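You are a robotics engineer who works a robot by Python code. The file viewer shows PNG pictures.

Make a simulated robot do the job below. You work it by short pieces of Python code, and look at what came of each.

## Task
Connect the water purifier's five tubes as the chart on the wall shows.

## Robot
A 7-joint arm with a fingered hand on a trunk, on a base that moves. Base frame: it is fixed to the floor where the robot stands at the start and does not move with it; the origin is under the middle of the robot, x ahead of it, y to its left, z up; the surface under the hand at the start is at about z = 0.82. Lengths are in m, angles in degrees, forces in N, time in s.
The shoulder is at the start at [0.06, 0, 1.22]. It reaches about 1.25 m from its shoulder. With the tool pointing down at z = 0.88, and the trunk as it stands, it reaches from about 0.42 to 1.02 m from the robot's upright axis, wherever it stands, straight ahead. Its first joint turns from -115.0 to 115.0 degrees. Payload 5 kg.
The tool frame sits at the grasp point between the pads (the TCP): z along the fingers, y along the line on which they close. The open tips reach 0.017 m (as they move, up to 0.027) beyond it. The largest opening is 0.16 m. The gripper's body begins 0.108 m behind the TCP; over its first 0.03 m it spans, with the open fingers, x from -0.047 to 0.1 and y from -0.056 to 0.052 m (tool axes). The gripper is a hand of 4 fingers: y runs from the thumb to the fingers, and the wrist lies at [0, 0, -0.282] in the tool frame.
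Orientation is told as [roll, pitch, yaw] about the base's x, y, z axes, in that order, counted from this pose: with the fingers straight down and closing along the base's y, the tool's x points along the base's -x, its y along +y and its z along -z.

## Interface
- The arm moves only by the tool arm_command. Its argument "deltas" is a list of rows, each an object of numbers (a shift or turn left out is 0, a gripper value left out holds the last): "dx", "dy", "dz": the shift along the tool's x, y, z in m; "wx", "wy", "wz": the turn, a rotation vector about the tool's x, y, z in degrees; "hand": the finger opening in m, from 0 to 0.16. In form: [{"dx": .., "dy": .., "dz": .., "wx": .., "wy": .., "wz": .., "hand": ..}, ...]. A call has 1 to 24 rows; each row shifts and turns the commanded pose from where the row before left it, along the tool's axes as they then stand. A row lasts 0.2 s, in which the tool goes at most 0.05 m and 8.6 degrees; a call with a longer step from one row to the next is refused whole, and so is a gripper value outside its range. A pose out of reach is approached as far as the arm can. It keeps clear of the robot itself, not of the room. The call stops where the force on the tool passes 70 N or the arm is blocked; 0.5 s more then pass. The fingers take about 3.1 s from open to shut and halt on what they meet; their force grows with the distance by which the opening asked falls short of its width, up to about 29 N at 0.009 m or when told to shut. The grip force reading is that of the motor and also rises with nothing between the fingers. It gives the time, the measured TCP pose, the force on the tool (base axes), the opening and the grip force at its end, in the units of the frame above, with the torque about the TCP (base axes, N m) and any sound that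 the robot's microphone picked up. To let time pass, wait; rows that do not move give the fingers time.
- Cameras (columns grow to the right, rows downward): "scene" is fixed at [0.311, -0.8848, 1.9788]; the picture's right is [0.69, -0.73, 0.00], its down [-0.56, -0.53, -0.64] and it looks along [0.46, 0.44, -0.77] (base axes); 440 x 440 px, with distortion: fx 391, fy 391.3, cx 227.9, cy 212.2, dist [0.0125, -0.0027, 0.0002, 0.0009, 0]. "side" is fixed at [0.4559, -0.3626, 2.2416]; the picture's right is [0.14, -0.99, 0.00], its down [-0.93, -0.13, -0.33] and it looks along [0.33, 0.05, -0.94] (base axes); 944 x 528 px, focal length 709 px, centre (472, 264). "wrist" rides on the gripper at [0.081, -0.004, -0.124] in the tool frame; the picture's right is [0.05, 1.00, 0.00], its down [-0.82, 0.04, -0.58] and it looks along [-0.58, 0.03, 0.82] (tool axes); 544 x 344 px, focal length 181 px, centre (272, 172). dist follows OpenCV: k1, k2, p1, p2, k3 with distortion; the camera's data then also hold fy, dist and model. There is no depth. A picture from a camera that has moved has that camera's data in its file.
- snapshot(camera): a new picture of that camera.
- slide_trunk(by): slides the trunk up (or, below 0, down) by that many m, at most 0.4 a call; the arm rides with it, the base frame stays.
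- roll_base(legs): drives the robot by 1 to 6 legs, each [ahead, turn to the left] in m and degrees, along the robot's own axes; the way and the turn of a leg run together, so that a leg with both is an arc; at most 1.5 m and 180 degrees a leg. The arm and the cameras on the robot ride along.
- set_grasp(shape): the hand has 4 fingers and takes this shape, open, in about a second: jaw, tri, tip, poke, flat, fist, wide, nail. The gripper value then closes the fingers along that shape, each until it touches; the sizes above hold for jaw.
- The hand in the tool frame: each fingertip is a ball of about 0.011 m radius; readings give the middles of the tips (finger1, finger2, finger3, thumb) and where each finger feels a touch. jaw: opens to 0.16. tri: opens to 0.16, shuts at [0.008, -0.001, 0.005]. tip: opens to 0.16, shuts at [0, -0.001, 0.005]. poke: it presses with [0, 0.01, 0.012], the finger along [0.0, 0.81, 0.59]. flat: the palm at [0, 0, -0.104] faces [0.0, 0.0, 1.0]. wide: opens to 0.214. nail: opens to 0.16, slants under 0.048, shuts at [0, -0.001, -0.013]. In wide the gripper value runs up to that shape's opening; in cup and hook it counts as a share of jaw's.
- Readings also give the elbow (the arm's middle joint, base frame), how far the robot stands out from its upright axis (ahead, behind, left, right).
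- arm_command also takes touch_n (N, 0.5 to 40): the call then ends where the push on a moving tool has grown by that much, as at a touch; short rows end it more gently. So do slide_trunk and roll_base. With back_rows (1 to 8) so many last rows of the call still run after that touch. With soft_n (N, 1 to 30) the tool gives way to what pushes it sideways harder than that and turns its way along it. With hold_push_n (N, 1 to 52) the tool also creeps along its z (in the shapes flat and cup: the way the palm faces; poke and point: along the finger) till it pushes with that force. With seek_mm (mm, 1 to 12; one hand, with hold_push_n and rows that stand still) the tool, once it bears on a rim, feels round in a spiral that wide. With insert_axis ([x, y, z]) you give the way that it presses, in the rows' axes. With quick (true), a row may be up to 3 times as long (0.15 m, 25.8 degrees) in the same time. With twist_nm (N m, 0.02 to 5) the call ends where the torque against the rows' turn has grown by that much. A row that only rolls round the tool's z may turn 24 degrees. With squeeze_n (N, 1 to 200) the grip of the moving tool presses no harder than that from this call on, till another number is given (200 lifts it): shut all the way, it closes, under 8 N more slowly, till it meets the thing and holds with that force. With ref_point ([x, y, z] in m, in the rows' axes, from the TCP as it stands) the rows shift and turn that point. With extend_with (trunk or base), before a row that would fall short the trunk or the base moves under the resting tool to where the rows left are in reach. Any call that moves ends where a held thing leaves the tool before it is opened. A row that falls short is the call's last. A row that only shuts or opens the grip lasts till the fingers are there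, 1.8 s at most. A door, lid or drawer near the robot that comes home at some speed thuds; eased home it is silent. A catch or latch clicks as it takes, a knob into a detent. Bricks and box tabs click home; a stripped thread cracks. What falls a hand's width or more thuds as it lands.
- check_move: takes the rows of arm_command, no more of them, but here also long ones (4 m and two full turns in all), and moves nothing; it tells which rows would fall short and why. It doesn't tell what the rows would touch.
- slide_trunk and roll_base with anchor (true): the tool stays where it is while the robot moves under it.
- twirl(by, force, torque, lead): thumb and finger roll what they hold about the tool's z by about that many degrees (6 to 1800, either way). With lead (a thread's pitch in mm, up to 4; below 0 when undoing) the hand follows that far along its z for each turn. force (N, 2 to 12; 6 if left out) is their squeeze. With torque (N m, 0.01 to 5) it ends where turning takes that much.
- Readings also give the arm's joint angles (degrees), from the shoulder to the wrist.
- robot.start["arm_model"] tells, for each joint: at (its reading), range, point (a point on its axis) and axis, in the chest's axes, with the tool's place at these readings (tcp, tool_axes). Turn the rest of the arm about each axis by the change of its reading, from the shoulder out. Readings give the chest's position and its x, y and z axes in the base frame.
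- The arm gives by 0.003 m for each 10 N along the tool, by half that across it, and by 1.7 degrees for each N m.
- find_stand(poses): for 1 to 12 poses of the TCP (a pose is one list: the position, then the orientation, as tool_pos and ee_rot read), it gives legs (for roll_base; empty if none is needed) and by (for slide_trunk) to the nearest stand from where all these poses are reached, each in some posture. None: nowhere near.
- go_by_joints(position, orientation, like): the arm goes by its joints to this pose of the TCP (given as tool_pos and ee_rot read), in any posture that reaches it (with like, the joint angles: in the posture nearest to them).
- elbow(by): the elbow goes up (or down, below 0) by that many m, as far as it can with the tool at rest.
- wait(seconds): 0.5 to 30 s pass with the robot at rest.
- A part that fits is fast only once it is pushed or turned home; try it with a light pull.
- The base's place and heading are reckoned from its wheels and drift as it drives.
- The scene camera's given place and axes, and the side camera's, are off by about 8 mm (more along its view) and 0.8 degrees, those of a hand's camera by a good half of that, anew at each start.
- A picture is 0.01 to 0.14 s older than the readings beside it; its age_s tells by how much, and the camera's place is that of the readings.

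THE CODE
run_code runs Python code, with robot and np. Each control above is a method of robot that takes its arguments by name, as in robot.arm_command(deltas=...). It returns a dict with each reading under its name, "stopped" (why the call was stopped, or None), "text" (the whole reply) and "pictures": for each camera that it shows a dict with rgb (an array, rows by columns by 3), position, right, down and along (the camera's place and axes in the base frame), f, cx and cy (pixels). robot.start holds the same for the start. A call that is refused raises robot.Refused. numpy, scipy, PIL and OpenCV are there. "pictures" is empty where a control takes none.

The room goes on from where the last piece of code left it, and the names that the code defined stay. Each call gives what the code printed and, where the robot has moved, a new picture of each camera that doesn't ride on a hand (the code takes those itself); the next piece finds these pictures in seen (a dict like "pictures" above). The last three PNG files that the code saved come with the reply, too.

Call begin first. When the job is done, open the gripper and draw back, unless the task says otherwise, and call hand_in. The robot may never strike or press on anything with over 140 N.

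Request:
begin()

```text
The code runs in /workdir/runs/start0.
clock: 0.0
tool_pos: [0.6732, 0.0885, 1.4331]
ee_rot: [0.0, 0.0, 0.0]
wrist_force: [-0.9, -0.1, 0.2]
wrist_torque: [-0.03, -0.04, 0.01]
gripper_width: 0.1602
finger_force: 0.0
shape: jaw
fingertips: [[0.0302, 0.0901, 0.0066], [-0.0009, 0.0893, 0.0068], [-0.0301, 0.0903, 0.007], [-0.0001, -0.0919, 0.0044]]
joint angles: [8.7, 14.0, 21.5, 79.7, -5.1, 87.2, -77.5]
elbow: [0.2212, -0.0095, 1.6943]
trunk travel left (down, up): [-0.575, 0.415]
robot x, y, heading: [-0.0037, 0.0031, -0.1]
stands out: [0.723, 0.31, 0.35, 0.35]
chest position: [-0.0001, -0.001, 1.2198]
chest axes: [[1.0, 0.0, -0.0001], [0.0, 1.0, -0.0001], [0.0001, 0.0001, 1.0]]
at 0 s; pictures: scene, side
```

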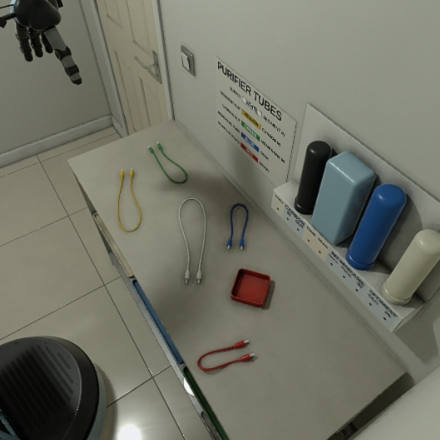

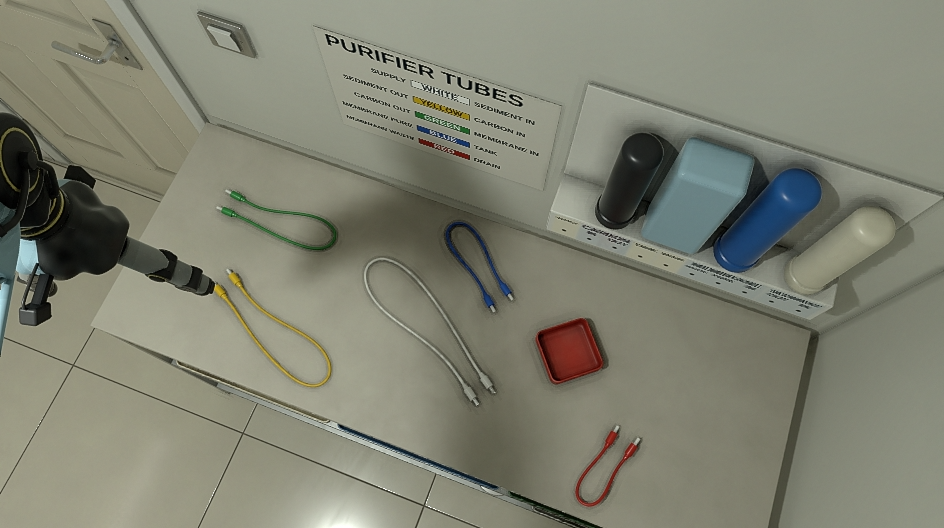

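```python
import cv2
from PIL import Image
print(robot.start.keys())
print(robot.start['arm_model'])
print(robot.start['text'])
for k,v in robot.start['pictures'].items():
    print(k,{a:b for a,b in v.items() if a!='rgb'})
def save(a,name,s=1,box=None):
    im=Image.fromarray(np.asarray(a).astype(np.uint8))
    if box: im=im.crop(box)
    if s!=1: im=im.resize((int(im.width*s),int(im.height*s)),Image.BICUBIC)
    im.save(name)
side=robot.start['pictures']['side']
save(side['rgb'],'a.png',4,(530,160,850,340))
save(side['rgb'],'b.png',4,(300,10,580,200))
w=robot.snapshot(camera='wrist')
print(w.keys())
print({a:b for a,b in w['pictures']['wrist'].items() if a!='rgb'})
save(w['pictures']['wrist']['rgb'],'c.png',2)
```

```text
dict_keys(['stopped', 'text', 'clock', 'tool_pos', 'ee_rot', 'wrist_force', 'wrist_torque', 'gripper_width', 'finger_force', 'shape', 'fingertips', 'joint angles', 'elbow', 'trunk travel left (down, up)', 'robot x, y, heading', 'stands out', 'chest position', 'chest axes', 'pictures', 'arm_model'])
{'at': [8.66, 13.99, 21.5, 79.74, -5.11, 87.23, -77.5], 'range': [[-112.0, 112.0], [-18.0, 155.0], [-147.0, 147.0], [2.0, 147.0], [-164.0, 164.0], [-115.0, 115.0], [-172.0, 172.0]], 'point': [[0.0599, -0.0001, -0.0999], [0.0599, -0.0001, 0.0001], [0.0957, -0.0056, 0.1454], [0.2201, -0.0085, 0.4748], [0.3668, 0.0201, 0.5106], [0.6723, 0.0879, 0.4955], [0.6723, 0.0878, 0.4255]], 'axis': [[0.0001, 0.0001, -1.0], [0.1506, 0.9886, 0.0001], [0.2389, -0.0365, 0.9704], [-0.2116, 0.9733, 0.0887], [0.9751, 0.2163, -0.0483], [-0.2166, 0.9763, -0.0002], [0.0001, -0.0002, -1.0]], 'slides': [False, False, False, False, False, False, False], 'tcp': [0.6724, 0.0878, 0.2137], 'tool_axes': [[-1.0, -0.0001, -0.0001], [-0.0001, 1.0, -0.0002], [0.0001, -0.0002, -1.0]]}
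clock: 0.0
tool_pos: [0.6732, 0.0885, 1.4331]
ee_rot: [0.0, 0.0, 0.0]
wrist_force: [-0.9, -0.1, 0.2]
wrist_torque: [-0.03, -0.04, 0.01]
gripper_width: 0.1602
finger_force: 0.0
shape: jaw
fingertips: [[0.0302, 0.0901, 0.0066], [-0.0009, 0.0893, 0.0068], [-0.0301, 0.0903, 0.007], [-0.0001, -0.0919, 0.0044]]
joint angles: [8.7, 14.0, 21.5, 79.7, -5.1, 87.2, -77.5]
elbow: [0.2212, -0.0095, 1.6943]
trunk travel left (down, up): [-0.575, 0.415]
robot x, y, heading: [-0.0037, 0.0031, -0.1]
stands out: [0.723, 0.31, 0.35, 0.35]
chest position: [-0.0001, -0.001, 1.2198]
chest axes: [[1.0, 0.0, -0.0001], [0.0, 1.0, -0.0001], [0.0001, 0.0001, 1.0]]
scene {'position': array([ 0.311 , -0.8848,  1.9788]), 'right': array([ 0.6886, -0.7252,  0.    ]), 'down': array([-0.5601, -0.5318, -0.6352]), 'along': array([ 0.4606,  0.4374, -0.7724]), 'f': 391.0, 'cx': 227.9, 'cy': 212.2, 'fy': 391.3, 'dist': array([ 0.0125, -0.0027,  0.0002,  0.0009,  0.    ]), 'model': 'radial', 'age_s': 0.084}
wrist {'position': array([0.5919, 0.0834, 1.5581]), 'right': array([-5.110e-02,  9.987e-01, -2.000e-04]), 'down': array([0.8156, 0.0418, 0.5771]), 'along': array([ 0.5764,  0.0294, -0.8166]), 'f': 180.6, 'cx': 272.0, 'cy': 172.0, 'age_s': 0.034}
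side {'position': array([ 0.4559, -0.3626,  2.2416]), 'right': array([ 0.1423, -0.9898,  0.    ]), 'down': array([-0.9341, -0.1343, -0.3306]), 'along': array([ 0.3273,  0.0471, -0.9438]), 'f': 709.2, 'cx': 472.0, 'cy': 264.0, 'age_s': 0.078}
dict_keys(['stopped', 'text', 'taken', 'pictures'])
{'position': array([0.5919, 0.0834, 1.5581]), 'right': array([-5.110e-02,  9.987e-01, -2.000e-04]), 'down': array([0.8156, 0.0418, 0.5771]), 'along': array([ 0.5764,  0.0294, -0.8166]), 'f': 180.6, 'cx': 272.0, 'cy': 172.0, 'age_s': 0.034}
at 0 s; pictures: a.png, b.png, c.png
```

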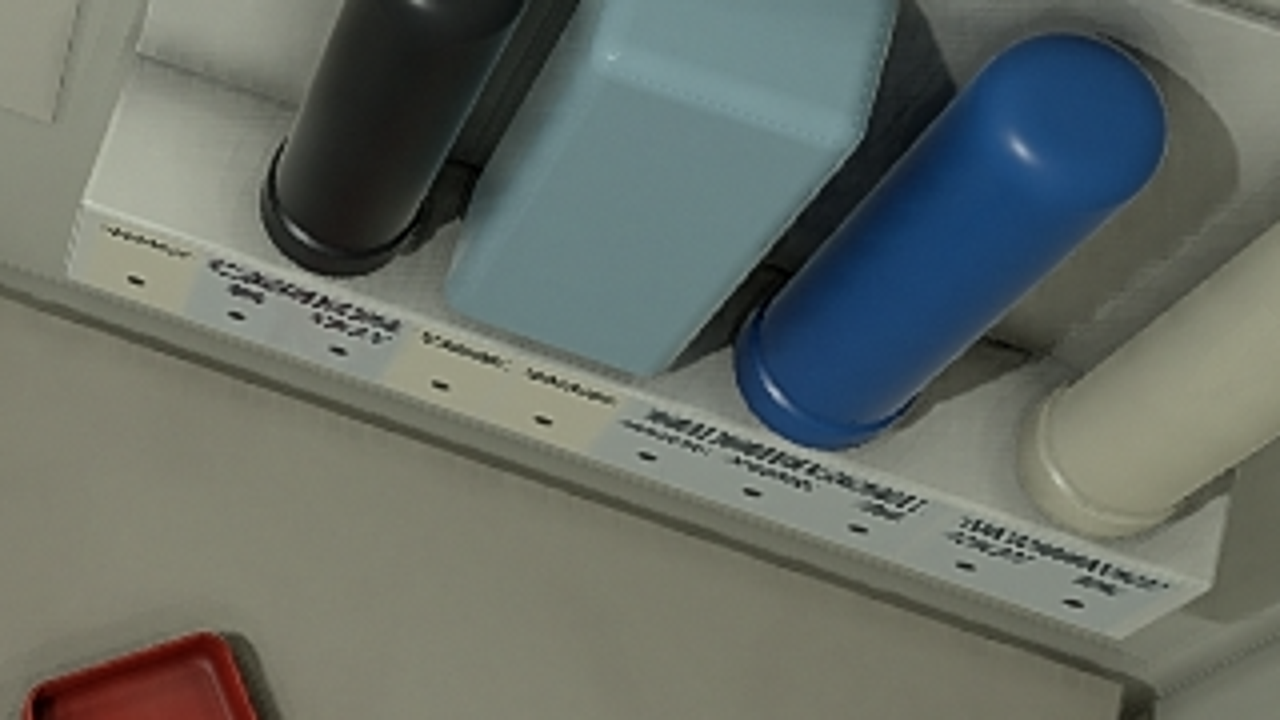

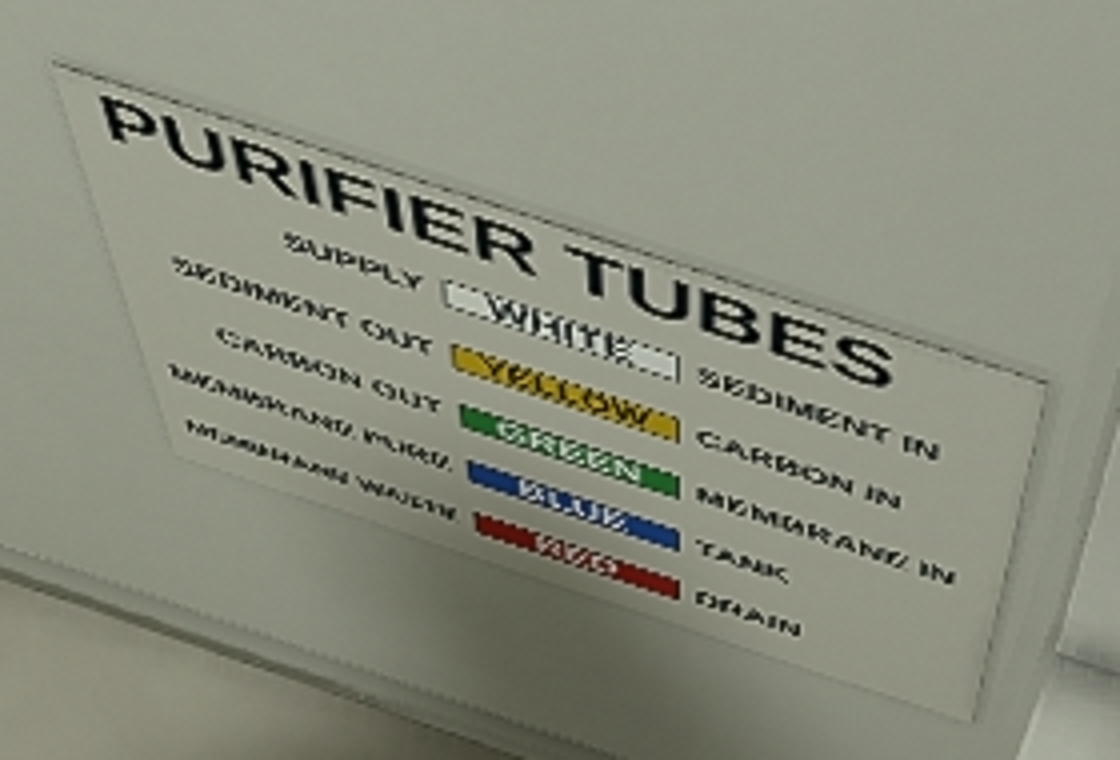

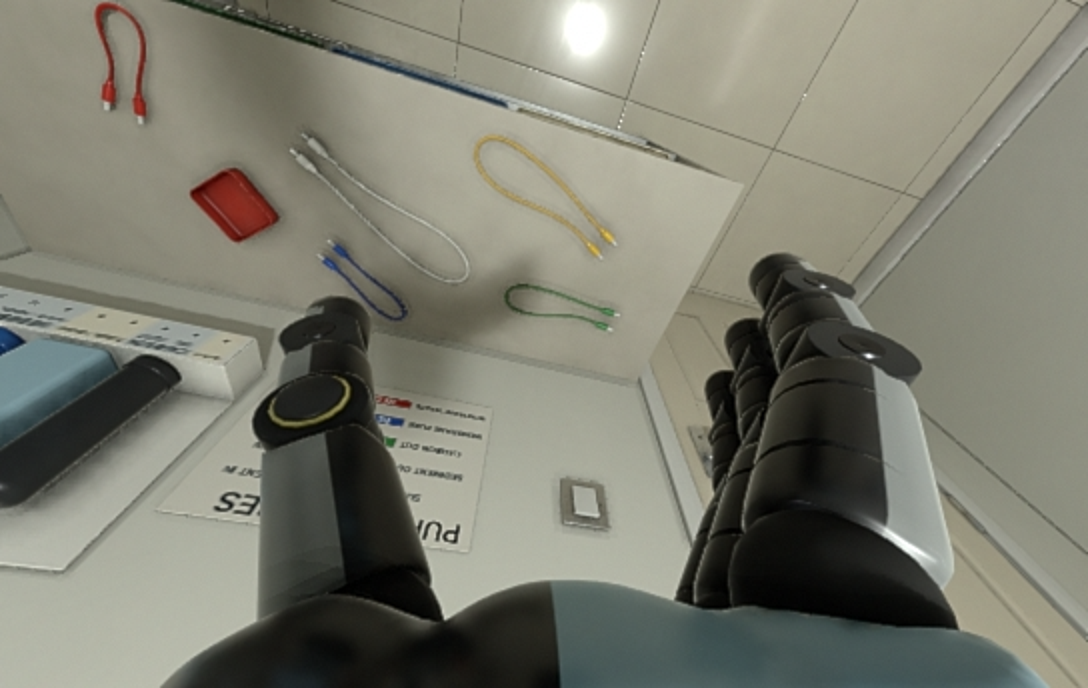

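```python
from scipy.spatial.transform import Rotation as Rot
np.set_printoptions(precision=4,suppress=True,linewidth=160)
def ray(c,u,v):
    if 'dist' in c:
        K=np.array([[c['f'],0,c['cx']],[0,c['fy'],c['cy']],[0,0,1]])
        x,y=cv2.undistortPoints(np.array([[[u,v]]],float),K,np.array(c['dist']))[0,0]
    else: x,y=(u-c['cx'])/c['f'],(v-c['cy'])/c['f']
    d=np.array(c['along'])+x*np.array(c['right'])+y*np.array(c['down'])
    return np.array(c['position']),d/np.linalg.norm(d)
def onz(c,u,v,z):
    p,d=ray(c,u,v); return p+d*(z-p[2])/d[2]
def onplane(c,u,v,p0,n):
    p,d=ray(c,u,v); return p+d*((p0-p)@n)/(d@n)
def proj(c,P):
    q=np.array(P)-c['position']; x=q@c['right']; y=q@c['down']; z=q@c['along']
    return np.array([c['cx']+c['f']*x/z,c['cy']+c['f']*y/z]).T
def tri(rs):
    A=np.zeros((3,3));b=np.zeros(3)
    for p,d in rs:
        M=np.eye(3)-np.outer(d,d);A+=M;b+=M@p
    X=np.linalg.solve(A,b)
    return X,[round(float(np.linalg.norm(np.cross(X-p,d))),4) for p,d in rs]
S0=robot.start['pictures']; sc=S0['scene']; wr=w['pictures']['wrist']
for n,(u,v) in dict(cornerFL=(92,326),cornerBL=(206,124),cornerBR=(812,334),front=(600,526),g1=(232,194),g2=(226,211),y1=(233,277),y2=(220,292),w1=(485,381),w2=(470,394),b1=(505,289),b2=(489,301),r1=(612,437),r2=(631,449),tray=(570,351)).items():
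    print(n,onz(side,u,v,0.82))
print(tri([ray(side,92,326),ray(sc,68,160),ray(wr,743/2,183/2)]))
print(tri([ray(side,206,124),ray(sc,173,120),ray(wr,640/2,381/2)]))
print('port0',tri([ray(side,564,230),ray(sc,278,206),ray(wr,226/2,341/2)]))
save(sc['rgb'],'a.png',6,(260,170,440,350))
save(side['rgb'],'b.png',6,(430,270,650,470))
```

```text
cornerFL [0.7035 0.4642 0.82  ]
cornerBL [1.1975 0.3572 0.82  ]
cornerBR [ 0.8975 -1.0042  0.82  ]
front [ 0.4664 -0.6042  0.82  ]
g1 [1.0353 0.2542 0.82  ]
g2 [0.9938 0.2568 0.82  ]
y1 [0.8484 0.2034 0.82  ]
y2 [0.8123 0.222  0.82  ]
w1 [ 0.7062 -0.3529  0.82  ]
w2 [ 0.6762 -0.3268  0.82  ]
b1 [ 0.9037 -0.3681  0.82  ]
b2 [ 0.873  -0.3384  0.82  ]
r1 [ 0.6329 -0.6138  0.82  ]
r2 [ 0.6154 -0.6522  0.82  ]
tray [ 0.7915 -0.5159  0.82  ]
(array([0.7161, 0.4543, 0.8381]), [0.0155, 0.0168, 0.0047])
(array([1.2279, 0.3709, 0.8044]), [0.0197, 0.0169, 0.01])
port0 (array([ 0.9763, -0.4557,  1.0445]), [0.0157, 0.0147, 0.0057])
at 0 s; pictures: a.png, b.png
```

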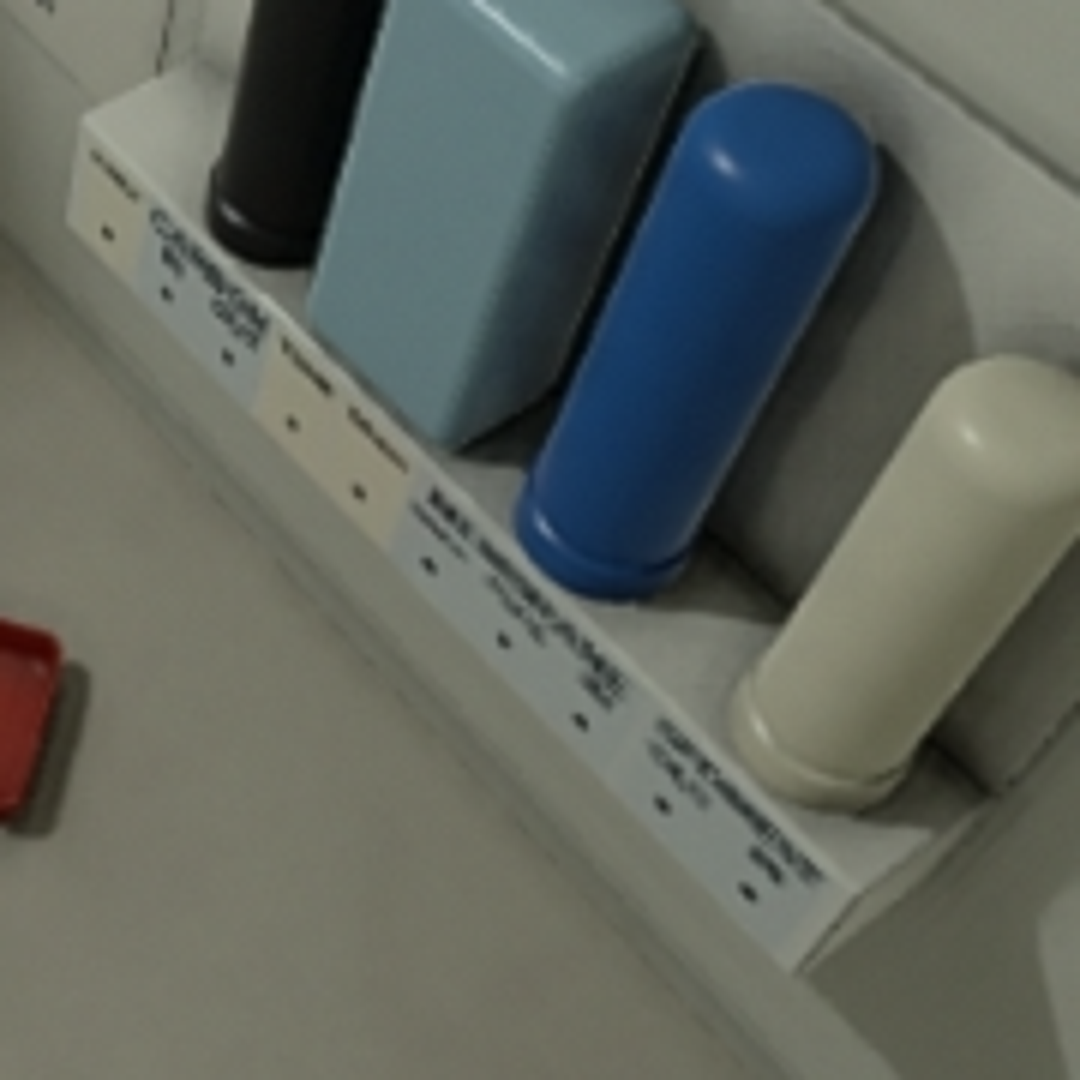

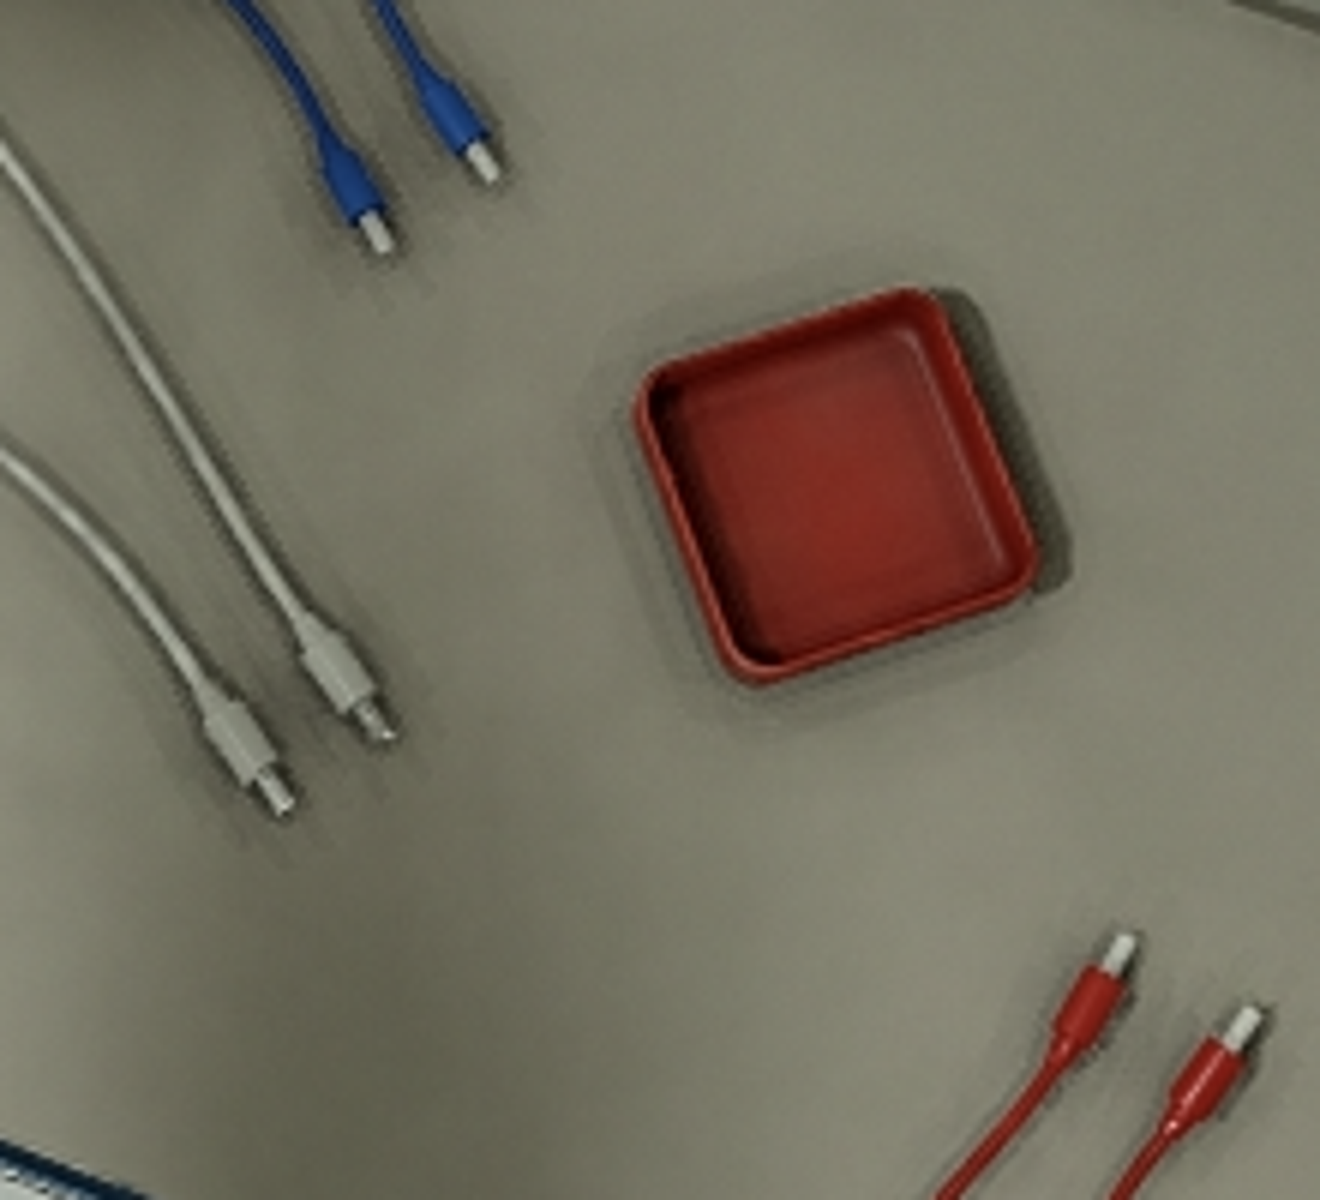

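```python
R0=np.diag([-1.,1,-1])
ST=dict(robot.start)
def upd(r):
    global ST
    if 'tool_pos' in r: ST=r
    return r
def R_of(e): return Rot.from_euler('xyz',e,degrees=True).as_matrix()@R0
def e_of(R): return Rot.from_matrix(R@R0.T).as_euler('xyz',degrees=True)
def pose(r=None):
    r=r or ST
    return np.array(r['tool_pos'],float),R_of(r['ee_rot'])
def brief(r=None):
    r=r or ST
    print('t',r['clock'],'p',r['tool_pos'],'e',r['ee_rot'],'F',r['wrist_force'],'T',r['wrist_torque'],'w',r['gripper_width'],'ff',r['finger_force'],'q',r['joint angles'],'stop',r['stopped'])
def snap(name=None,s=2,cam='wrist',box=None):
    c=robot.snapshot(camera=cam)['pictures'][cam]
    if cam=='wrist':
        c['tp'],c['tR']=pose(); c['st']={k:v for k,v in ST.items() if k!='pictures'}
    if name: save(c['rgb'],name,s,box)
    return c
r=upd(robot.set_grasp(shape='tip'));print(r['text'])
c=snap('a.png')
r=upd(robot.arm_command(deltas=[{'hand':0.014}]+[{}]*8));print(r['text']);print(r['pictures'].keys())
c=snap('b.png')
r=upd(robot.set_grasp(shape='nail'));print(r['text'])
r=upd(robot.arm_command(deltas=[{'hand':0.014}]+[{}]*8));print(r['text'])
c=snap('c.png')
```

```text
clock: 0.9
tool_pos: [0.6733, 0.0885, 1.4331]
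ee_rot: [0.0, 0.0, 0.0]
wrist_force: [-0.8, -0.1, 0.4]
wrist_torque: [-0.02, 0.0, -0.02]
gripper_width: 0.1602
finger_force: 0.1
shape: tip
fingertips: [[0.0301, 0.1217, -0.0136], [-0.0009, 0.0893, 0.0068], [-0.0299, 0.1219, -0.0128], [-0.0003, -0.0932, 0.0036]]
joint angles: [8.7, 14.0, 21.5, 79.7, -5.1, 87.2, -77.5]
elbow: [0.2212, -0.0095, 1.6943]
trunk travel left (down, up): [-0.575, 0.415]
robot x, y, heading: [-0.0037, 0.0031, -0.1]
stands out: [0.723, 0.31, 0.35, 0.35]
chest position: [-0.0001, -0.001, 1.2198]
chest axes: [[1.0, 0.0, -0.0001], [0.0, 1.0, -0.0001], [0.0001, 0.0001, 1.0]]
clock: 5.8
tool_pos: [0.6733, 0.0885, 1.4331]
ee_rot: [0.0, 0.0, 0.0]
wrist_force: [0.0, -0.5, 0.1]
mean force: [-0.08, 0.09, -0.03]
wrist_torque: [-0.01, -0.02, 0.01]
gripper_width: 0.0154
finger_force: 0.1
shape: tip
fingertips: [[0.0304, 0.125, -0.0153], [0.0, 0.0178, 0.006], [-0.0298, 0.124, -0.0156], [-0.0001, -0.0207, 0.0039]]
joint angles: [8.7, 14.0, 21.5, 79.7, -5.1, 87.2, -77.5]
elbow: [0.2212, -0.0095, 1.6943]
joints allow a turn about the tool's z of: [260.0, -100.0]
trunk travel left (down, up): [-0.575, 0.415]
robot x, y, heading: [-0.0037, 0.0031, -0.1]
stands out: [0.723, 0.31, 0.35, 0.35]
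chest position: [-0.0001, -0.001, 1.2198]
chest axes: [[1.0, 0.0, -0.0001], [0.0, 1.0, -0.0001], [0.0001, 0.0001, 1.0]]
dict_keys([])
clock: 6.8
tool_pos: [0.6733, 0.0885, 1.4331]
ee_rot: [0.0, 0.0, 0.0]
wrist_force: [-0.1, 0.2, 0.3]
wrist_torque: [0.01, 0.02, -0.01]
gripper_width: 0.1599
finger_force: 0.1
shape: nail
fingertips: [[0.0304, 0.125, -0.0153], [-0.0006, 0.0899, 0.0072], [-0.0298, 0.124, -0.0156], [0.0004, -0.0888, 0.0066]]
joint angles: [8.7, 14.0, 21.5, 79.7, -5.1, 87.2, -77.5]
elbow: [0.2212, -0.0095, 1.6943]
trunk travel left (down, up): [-0.575, 0.415]
robot x, y, heading: [-0.0037, 0.0031, -0.1]
stands out: [0.723, 0.31, 0.35, 0.35]
chest position: [-0.0001, -0.001, 1.2198]
chest axes: [[1.0, 0.0, -0.0001], [0.0, 1.0, -0.0001], [0.0001, 0.0001, 1.0]]
clock: 11.8
tool_pos: [0.6733, 0.0885, 1.4331]
ee_rot: [0.0, 0.0, 0.0]
wrist_force: [-1.1, -0.2, -0.1]
mean force: [0.05, 0.02, -0.07]
wrist_torque: [0.01, 0.04, 0.02]
gripper_width: 0.0127
finger_force: 0.0
shape: nail
fingertips: [[0.0294, 0.1254, -0.0149], [-0.0005, 0.0167, -0.0119], [-0.0297, 0.1257, -0.0149], [-0.0001, -0.0199, -0.0147]]
joint angles: [8.7, 14.0, 21.5, 79.7, -5.1, 87.2, -77.5]
elbow: [0.2212, -0.0095, 1.6943]
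joints allow a turn about the tool's z of: [260.0, -100.0]
trunk travel left (down, up): [-0.575, 0.415]
robot x, y, heading: [-0.0037, 0.0031, -0.1]
stands out: [0.723, 0.31, 0.35, 0.35]
chest position: [-0.0001, -0.001, 1.2198]
chest axes: [[1.0, 0.0, -0.0001], [0.0, 1.0, -0.0001], [0.0001, 0.0001, 1.0]]
at 12 s; pictures: scene, side, a.png, b.png, c.png
```

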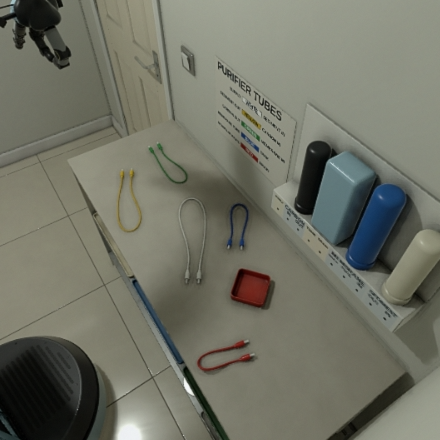

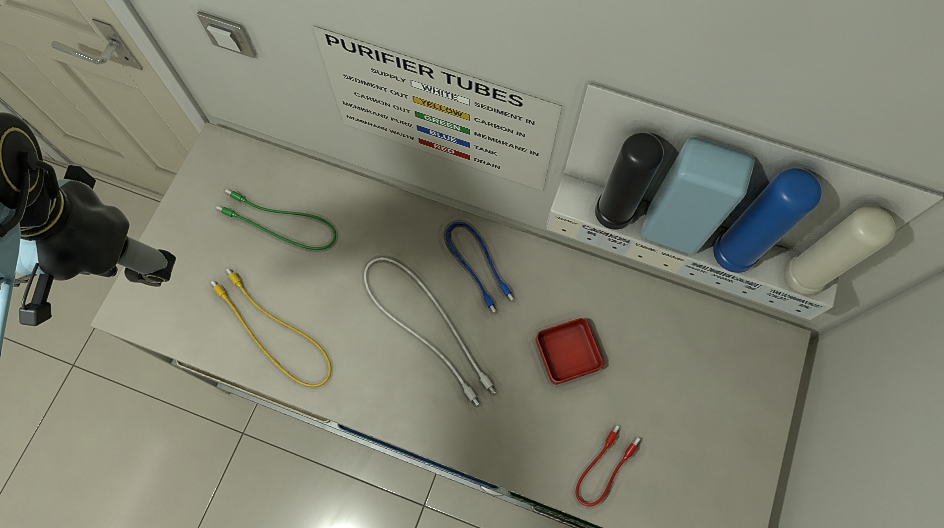

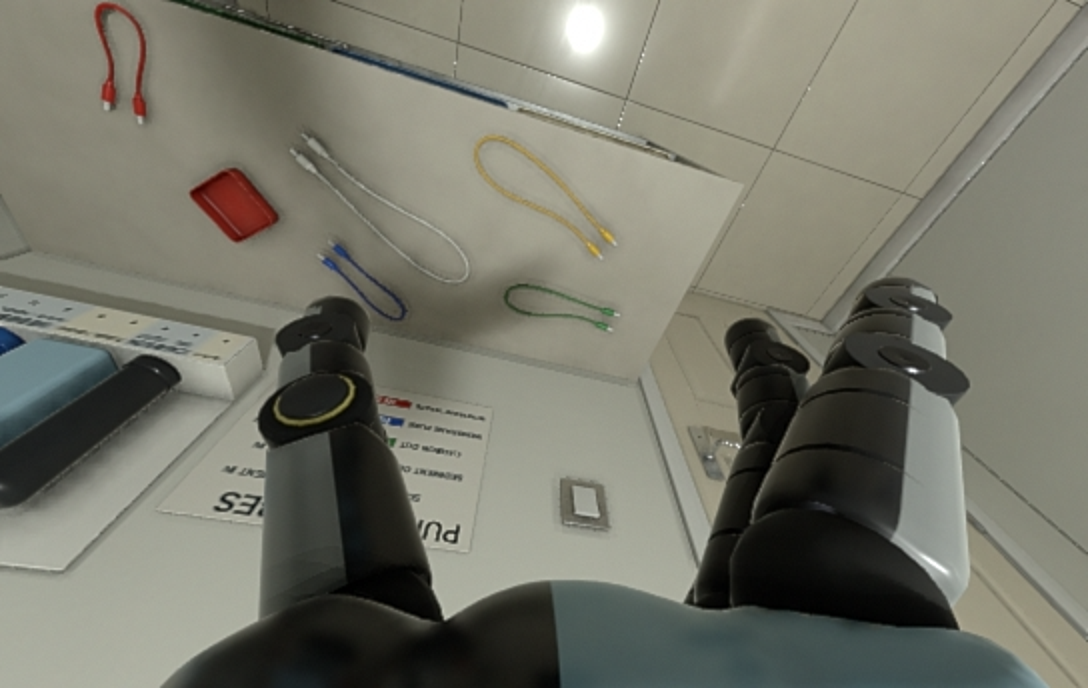

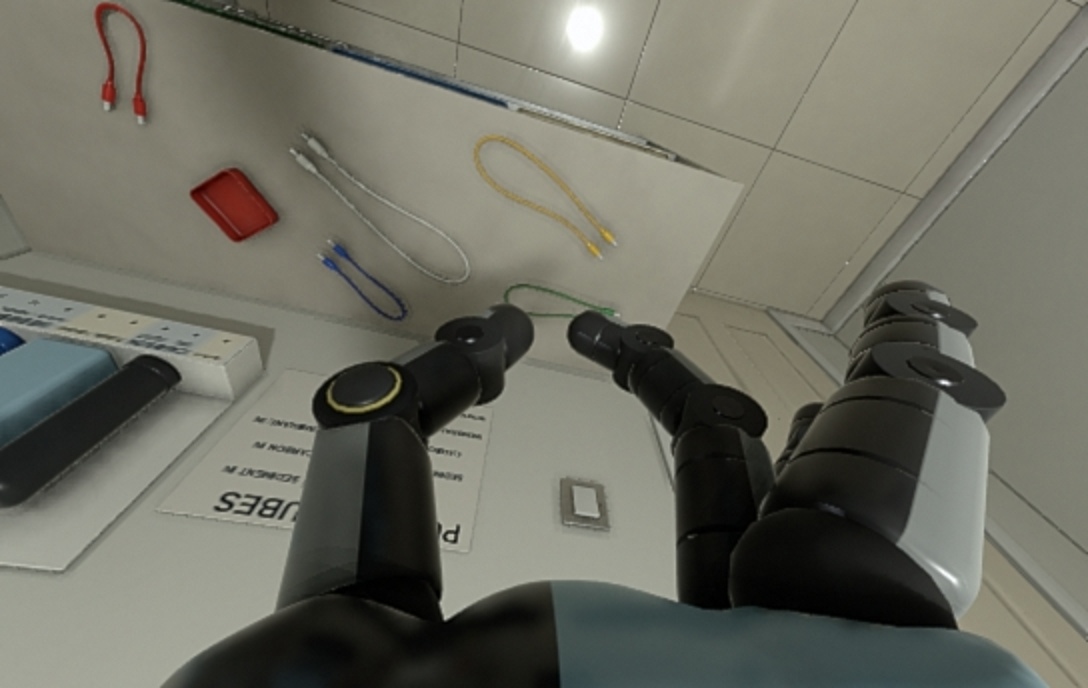

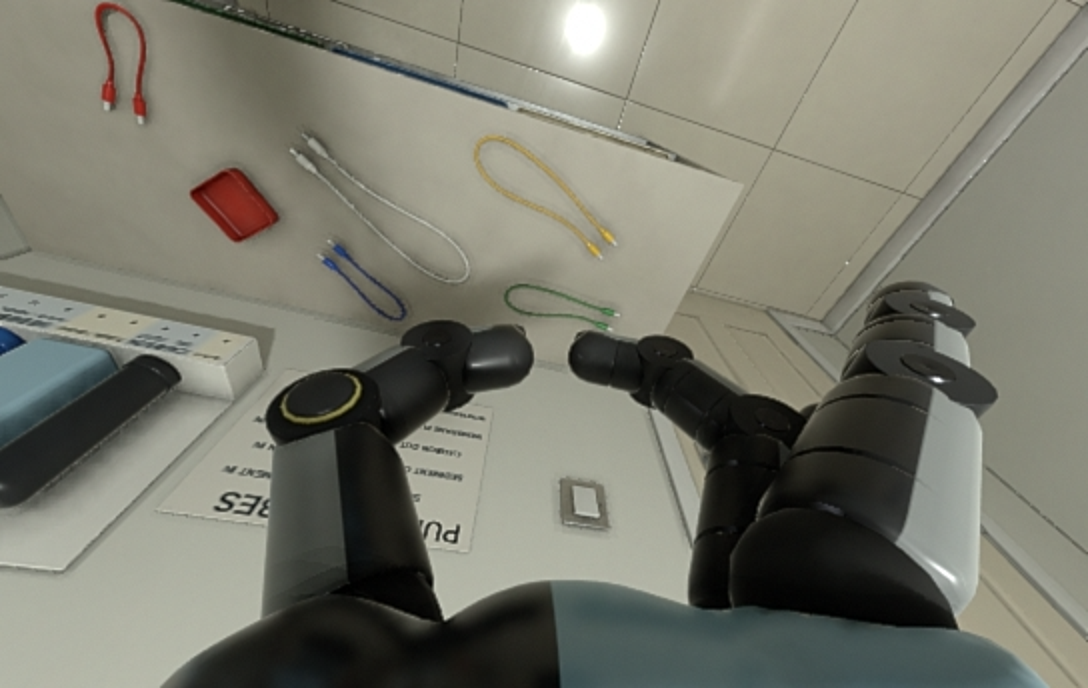

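```python
def rows_to(p1,R1,p0=None,Ra=None,step=0.04,ang=7.5,nmin=1,ease=False):
    if p0 is None: p0,Ra=pose()
    p1=np.array(p1,float)
    rv=Rot.from_matrix(Ra.T@R1).as_rotvec()
    n=max(nmin,int(np.ceil(np.linalg.norm(p1-p0)/step)),int(np.ceil(np.degrees(np.linalg.norm(rv))/ang)))
    rows=[];Rc=Ra.copy();dR=Rot.from_rotvec(rv/n).as_matrix();wv=np.degrees(rv/n)
    for i in range(n):
        d=Rc.T@((p1-p0)/n)
        rows.append(dict(dx=float(d[0]),dy=float(d[1]),dz=float(d[2]),wx=float(wv[0]),wy=float(wv[1]),wz=float(wv[2])))
        Rc=Rc@dR
    return rows
def run_rows(rows,**kw):
    for i in range(0,len(rows),24):
        r=upd(robot.arm_command(deltas=rows[i:i+24],**kw))
        if r['stopped']:
            print('STOPPED:',r['stopped']);break
    return r
def move(p1,R1=None,step=0.04,ang=7.5,nmin=1,quiet=False,**kw):
    if R1 is None: R1=pose()[1]
    r=run_rows(rows_to(p1,R1,step=step,ang=ang,nmin=nmin),**kw)
    p,R=pose()
    e=np.linalg.norm(p-p1);a=np.degrees(Rot.from_matrix(R.T@R1).magnitude())
    if not quiet or e>0.004 or a>1.5:
        brief();print('   err %.4f %.2f'%(e,a))
    return r
upd(robot.set_grasp(shape='tip'))
move([0.62,-0.1,1.43],R_of([0,0,-90]))
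c=snap('a.png')
move([0.62,-0.3,1.43],R_of([0,0,-12]))
c2=snap('b.png')
```

```text
t 15.6 p [0.6198, -0.0986, 1.4294] e [-0.1, 0.2, -90.2] F [0.6, -0.2, -0.6] T [-0.02, 0.02, -0.01] w 0.1599 ff 0.1 q [15.0, 7.3, 5.4, 87.8, -0.4, 85.0, -9.5] stop None
   err 0.0015 0.30
t 18.3 p [0.6213, -0.3021, 1.4319] e [-0.1, 0.0, -11.8] F [0.1, -0.5, -0.1] T [-0.02, -0.01, -0.02] w 0.1599 ff 0.1 q [32.3, 15.4, 5.3, 77.0, -1.5, 87.6, -105.4] stop None
   err 0.0031 0.22
at 18 s; pictures: scene, side, a.png, b.png
```

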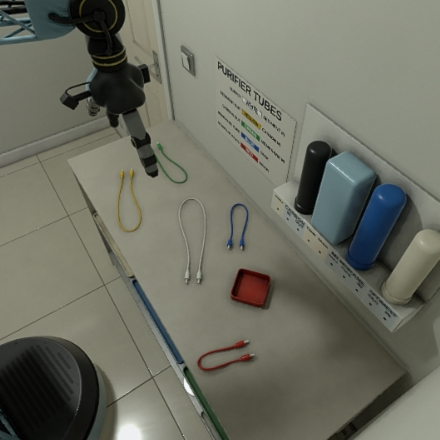

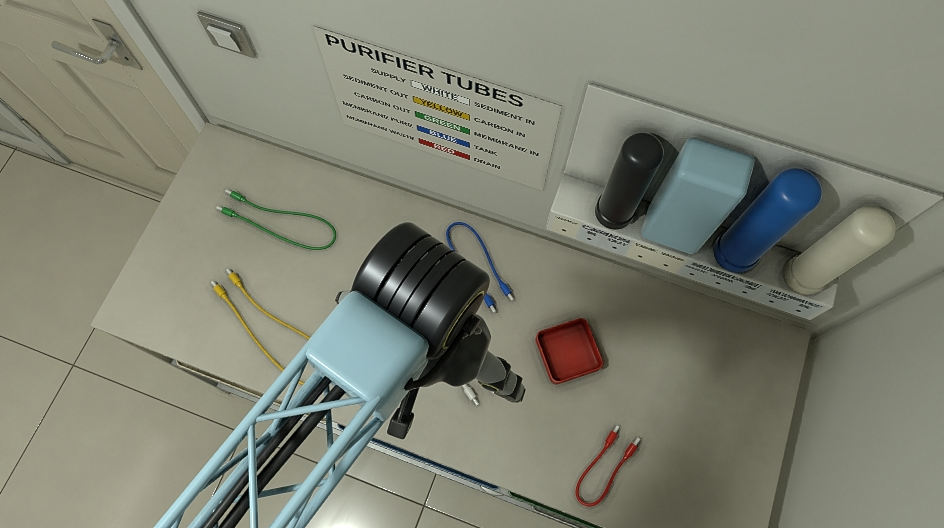

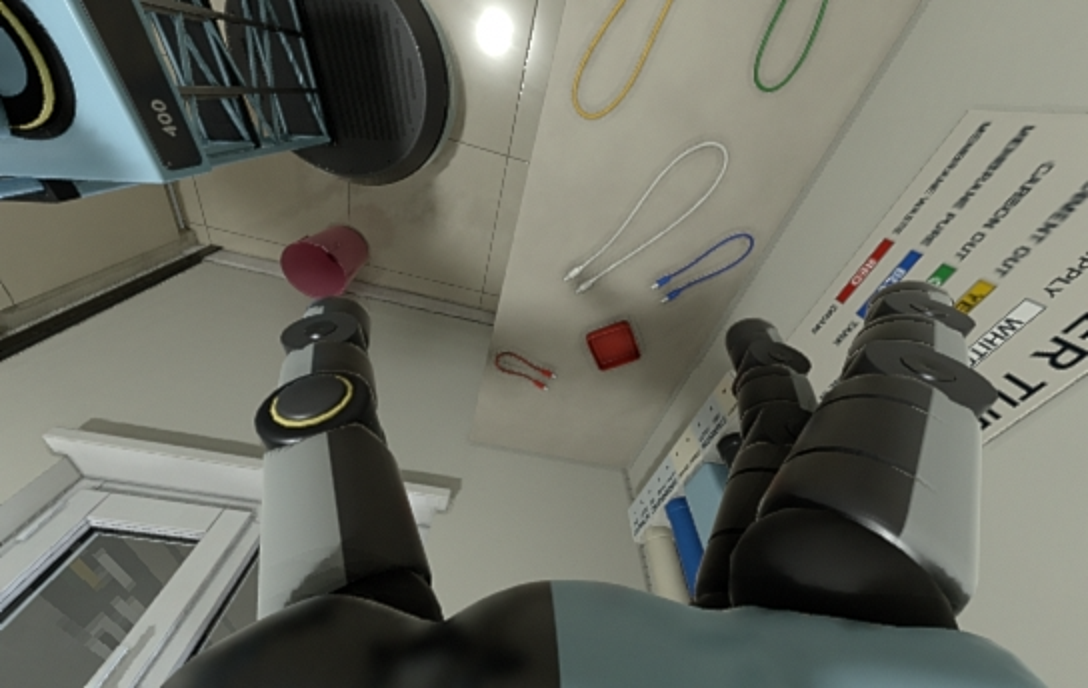

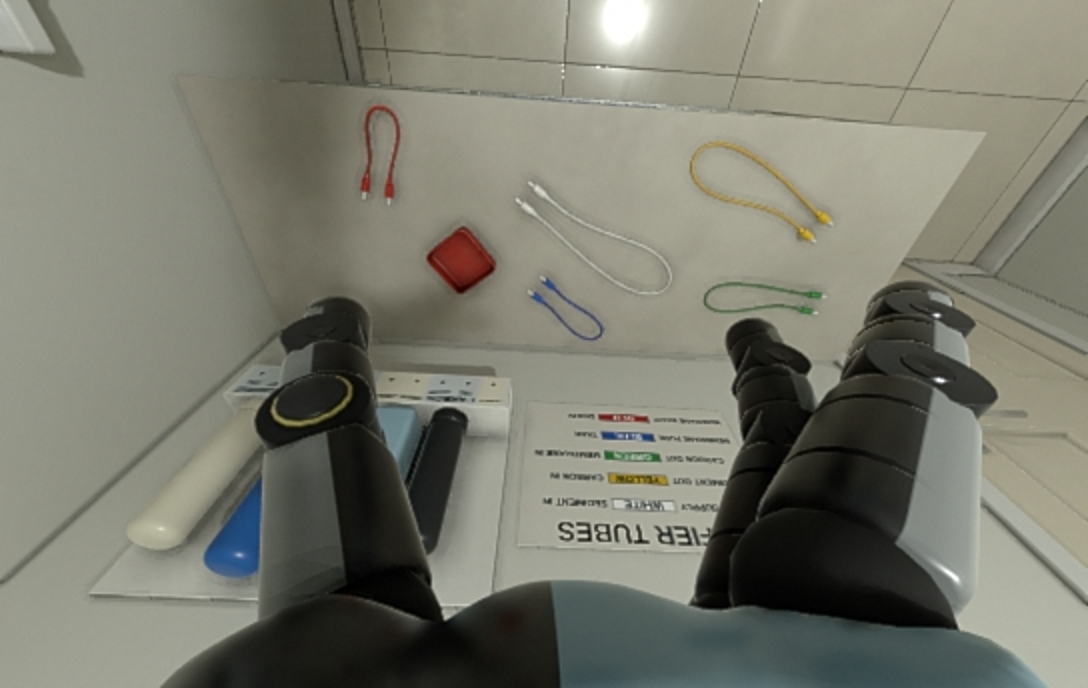

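```python
TH=np.radians(-12.4)
def setwall(th):
    global TH,N,L,Z,WF
    TH=th;N=np.array([np.cos(th),np.sin(th),0]);L=np.array([-np.sin(th),np.cos(th),0]);Z=np.array([0,0,1.]);WF=np.c_[N,L,Z]
setwall(TH)
def W(p): return np.array(p)@WF
def B(q): return WF@np.array(q,float)
for n,(u,v,z) in dict(binbase_top=(340,226,0),binbase_r=(369,247,0),binrim=(312,247,0.28),binrim_l=(282,265,0.28),binrim_r=(340,272,0.28),skirt=(492,312,0),skirt2=(215,250,0),base_edge=(380,184,0.05),cFR=(472,440,0.82),cBR=(625,468,0.82)).items():
    print(n,W(onz(c,u/2,v/2,z)))
for n,(u,v,z) in dict(cFR=(178,74,0.82),cFL=(985,132,0.82),skirt=(362,60,0)).items():
    print(n,W(onz(c2,u/2,v/2,z)))
X,e=tri([ray(c,447/2,488/2),ray(c2,52/2,53/2)]);print('sill',W(X),e)
X,e=tri([ray(wr,743/2,183/2),ray(c2,985/2,132/2)]);print('FL',W(X),e)
X,e=tri([ray(c,472/2,440/2),ray(c2,178/2,74/2)]);print('FR',W(X),e)
X,e=tri([ray(wr,226/2,341/2),ray(c2,493/2,384/2)]);print('p0',W(X),e)
X,e=tri([ray(wr,470/2,552/2),ray(c,972/2,110/2)]);print('chart?',W(X),e)
X,e=tri([ray(wr,158/2,512/2),ray(c2,517/2,547/2)]);print('chart',W(X),e)
for k in range(3):
    r=upd(robot.wait(seconds=0.5));brief()
```

```text
binbase_top [-0.1191 -0.5753  0.    ]
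binbase_r [ 0.0005 -0.6384  0.    ]
binrim [-0.0907 -0.5579  0.28  ]
binrim_l [-0.2059 -0.6613  0.28  ]
binrim_r [ 0.0028 -0.6332  0.28  ]
skirt [ 0.5871 -0.8205  0.    ]
skirt2 [-0.6636 -0.8346 -0.    ]
base_edge [ 0.0627 -0.3415  0.05  ]
cFR [ 0.6206 -0.7875  0.82  ]
cBR [ 1.1231 -0.7902  0.82  ]
cFR [ 0.6082 -0.7672  0.82  ]
cFL [0.6011 0.6109 0.82  ]
skirt [ 0.5491 -0.792   0.    ]
sill [ 0.588  -0.7381  1.0212] [0.0043, 0.0043]
FL [0.6013 0.6139 0.8172] [0.0002, 0.0002]
FR [ 0.6133 -0.7283  0.868 ] [0.0063, 0.0063]
p0 [ 1.0565 -0.2346  1.0367] [0.0005, 0.0005]
chart? [0.682  0.1741 1.4898] [0.0454, 0.0454]
chart [ 1.1478 -0.1704  1.2914] [0.0004, 0.0004]
t 18.8 p [0.6211, -0.3021, 1.432] e [-0.2, 0.1, -11.8] F [0.0, 0.3, -0.1] T [0.01, 0.0, 0.01] w 0.1599 ff 0.1 q [32.3, 15.4, 5.3, 77.0, -1.6, 87.7, -105.2] stop None
t 19.3 p [0.6209, -0.3019, 1.4321] e [-0.2, 0.0, -11.8] F [0.0, 0.5, -0.4] T [0.0, 0.0, -0.02] w 0.1599 ff 0.0 q [32.3, 15.4, 5.3, 77.0, -1.6, 87.7, -105.2] stop None
t 19.8 p [0.621, -0.3019, 1.4321] e [-0.2, 0.0, -11.8] F [0.4, 0.3, -0.4] T [0.0, 0.0, -0.01] w 0.1599 ff 0.0 q [32.3, 15.4, 5.3, 77.0, -1.6, 87.7, -105.2] stop None
at 20 s; pictures: scene, side
```

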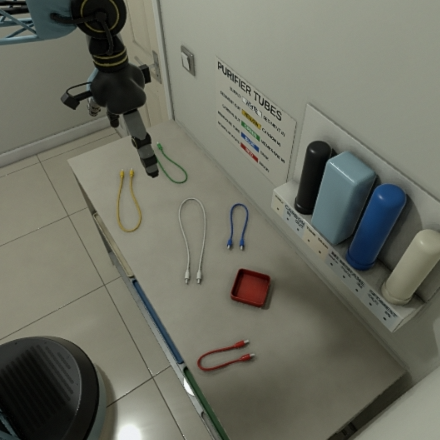

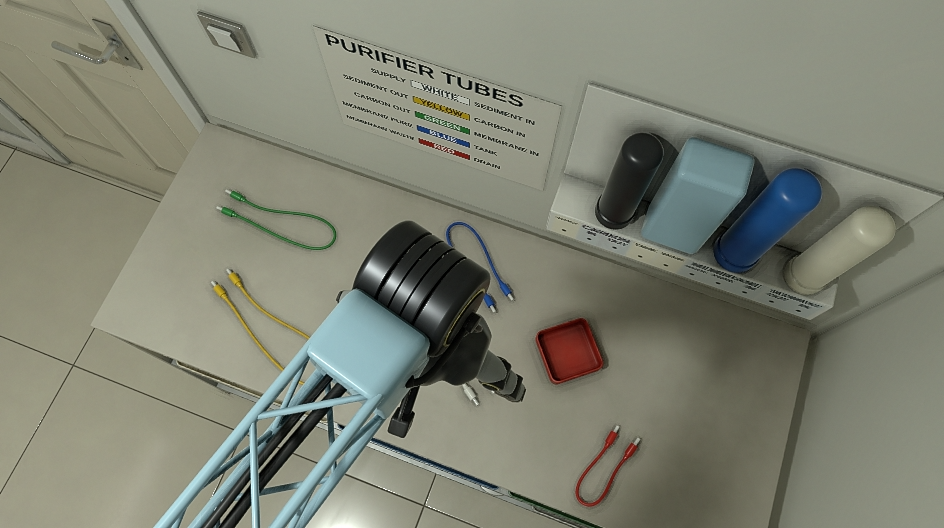

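```python
CMD=[np.array([0.6210,-0.3019,1.4321]),R_of([-0.1,0,-11.9])]
def sync():
    CMD[0],CMD[1]=pose()
def apply_rows(rows):
    for r in rows:
        CMD[0]=CMD[0]+CMD[1]@np.array([r.get('dx',0),r.get('dy',0),r.get('dz',0)])
        CMD[1]=CMD[1]@Rot.from_rotvec([r.get('wx',0),r.get('wy',0),r.get('wz',0)],degrees=True).as_matrix()
def run_rows(rows,**kw):
    for i in range(0,len(rows),24):
        r=upd(robot.arm_command(deltas=rows[i:i+24],**kw))
        if r['stopped']:
            print('STOPPED:',r['stopped']);sync();break
        if any(k in kw for k in('hold_push_n','soft_n')): sync()
        else: apply_rows(rows[i:i+24])
    return r
def move(p1,R1=None,step=0.04,ang=7.5,nmin=1,quiet=False,settle=1,**kw):
    if R1 is None: R1=CMD[1].copy()
    p1=np.array(p1,float)
    r=run_rows(rows_to(p1,R1,CMD[0],CMD[1],step=step,ang=ang,nmin=nmin)+[{}]*settle,**kw)
    p,R=pose()
    e=np.linalg.norm(p-p1);a=np.degrees(Rot.from_matrix(R.T@R1).magnitude())
    if not quiet or e>0.004 or a>1.5:
        brief();print('   W',W(p),'err %.4f %.2f'%(e,a))
    return r
move([0.5,0.3,1.43],R_of([0,0,0]))
r=upd(robot.roll_base(legs=[[0,-59],[0.233,0],[0,46.6]]));print(r['text']);sync()
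print(W(list(r['robot x, y, heading'][:2])+[0]))
c=snap('a.png')
```

```text
t 23.6 p [0.4982, 0.3003, 1.4283] e [-0.2, -0.3, -0.1] F [-0.2, 0.2, -0.5] T [-0.02, 0.02, 0.01] w 0.1599 ff 0.0 q [-3.0, 3.3, 33.3, 93.3, -2.0, 83.9, -53.4] stop None
   W [0.4221 0.4003 1.4283] err 0.0025 0.37
clock: 30.4
tool_pos: [0.6684, -0.007, 1.4278]
ee_rot: [0.0, 0.0, -11.5]
wrist_force: [-0.6, 0.2, -0.5]
wrist_torque: [0.01, 0.01, 0.0]
gripper_width: 0.1599
finger_force: 0.0
shape: tip
fingertips: [[0.0294, 0.1254, -0.0149], [-0.0001, 0.09, 0.0063], [-0.0297, 0.1257, -0.0149], [-0.0005, -0.0933, 0.0033]]
joint angles: [-2.9, 3.2, 33.2, 93.4, -1.8, 83.8, -54.0]
elbow: [0.2466, -0.1969, 1.7135]
trunk travel left (down, up): [-0.575, 0.415]
robot x, y, heading: [0.1164, -0.2013, -11.9]
stands out: [0.553, 0.31, 0.44, 0.35]
chest position: [0.1211, -0.1987, 1.2192]
chest axes: [[0.9787, -0.2051, -0.0001], [0.2051, 0.9787, -0.0002], [0.0001, 0.0001, 1.0]]
[ 0.1569 -0.1716  0.    ]
at 30 s; pictures: scene, side, a.png
```

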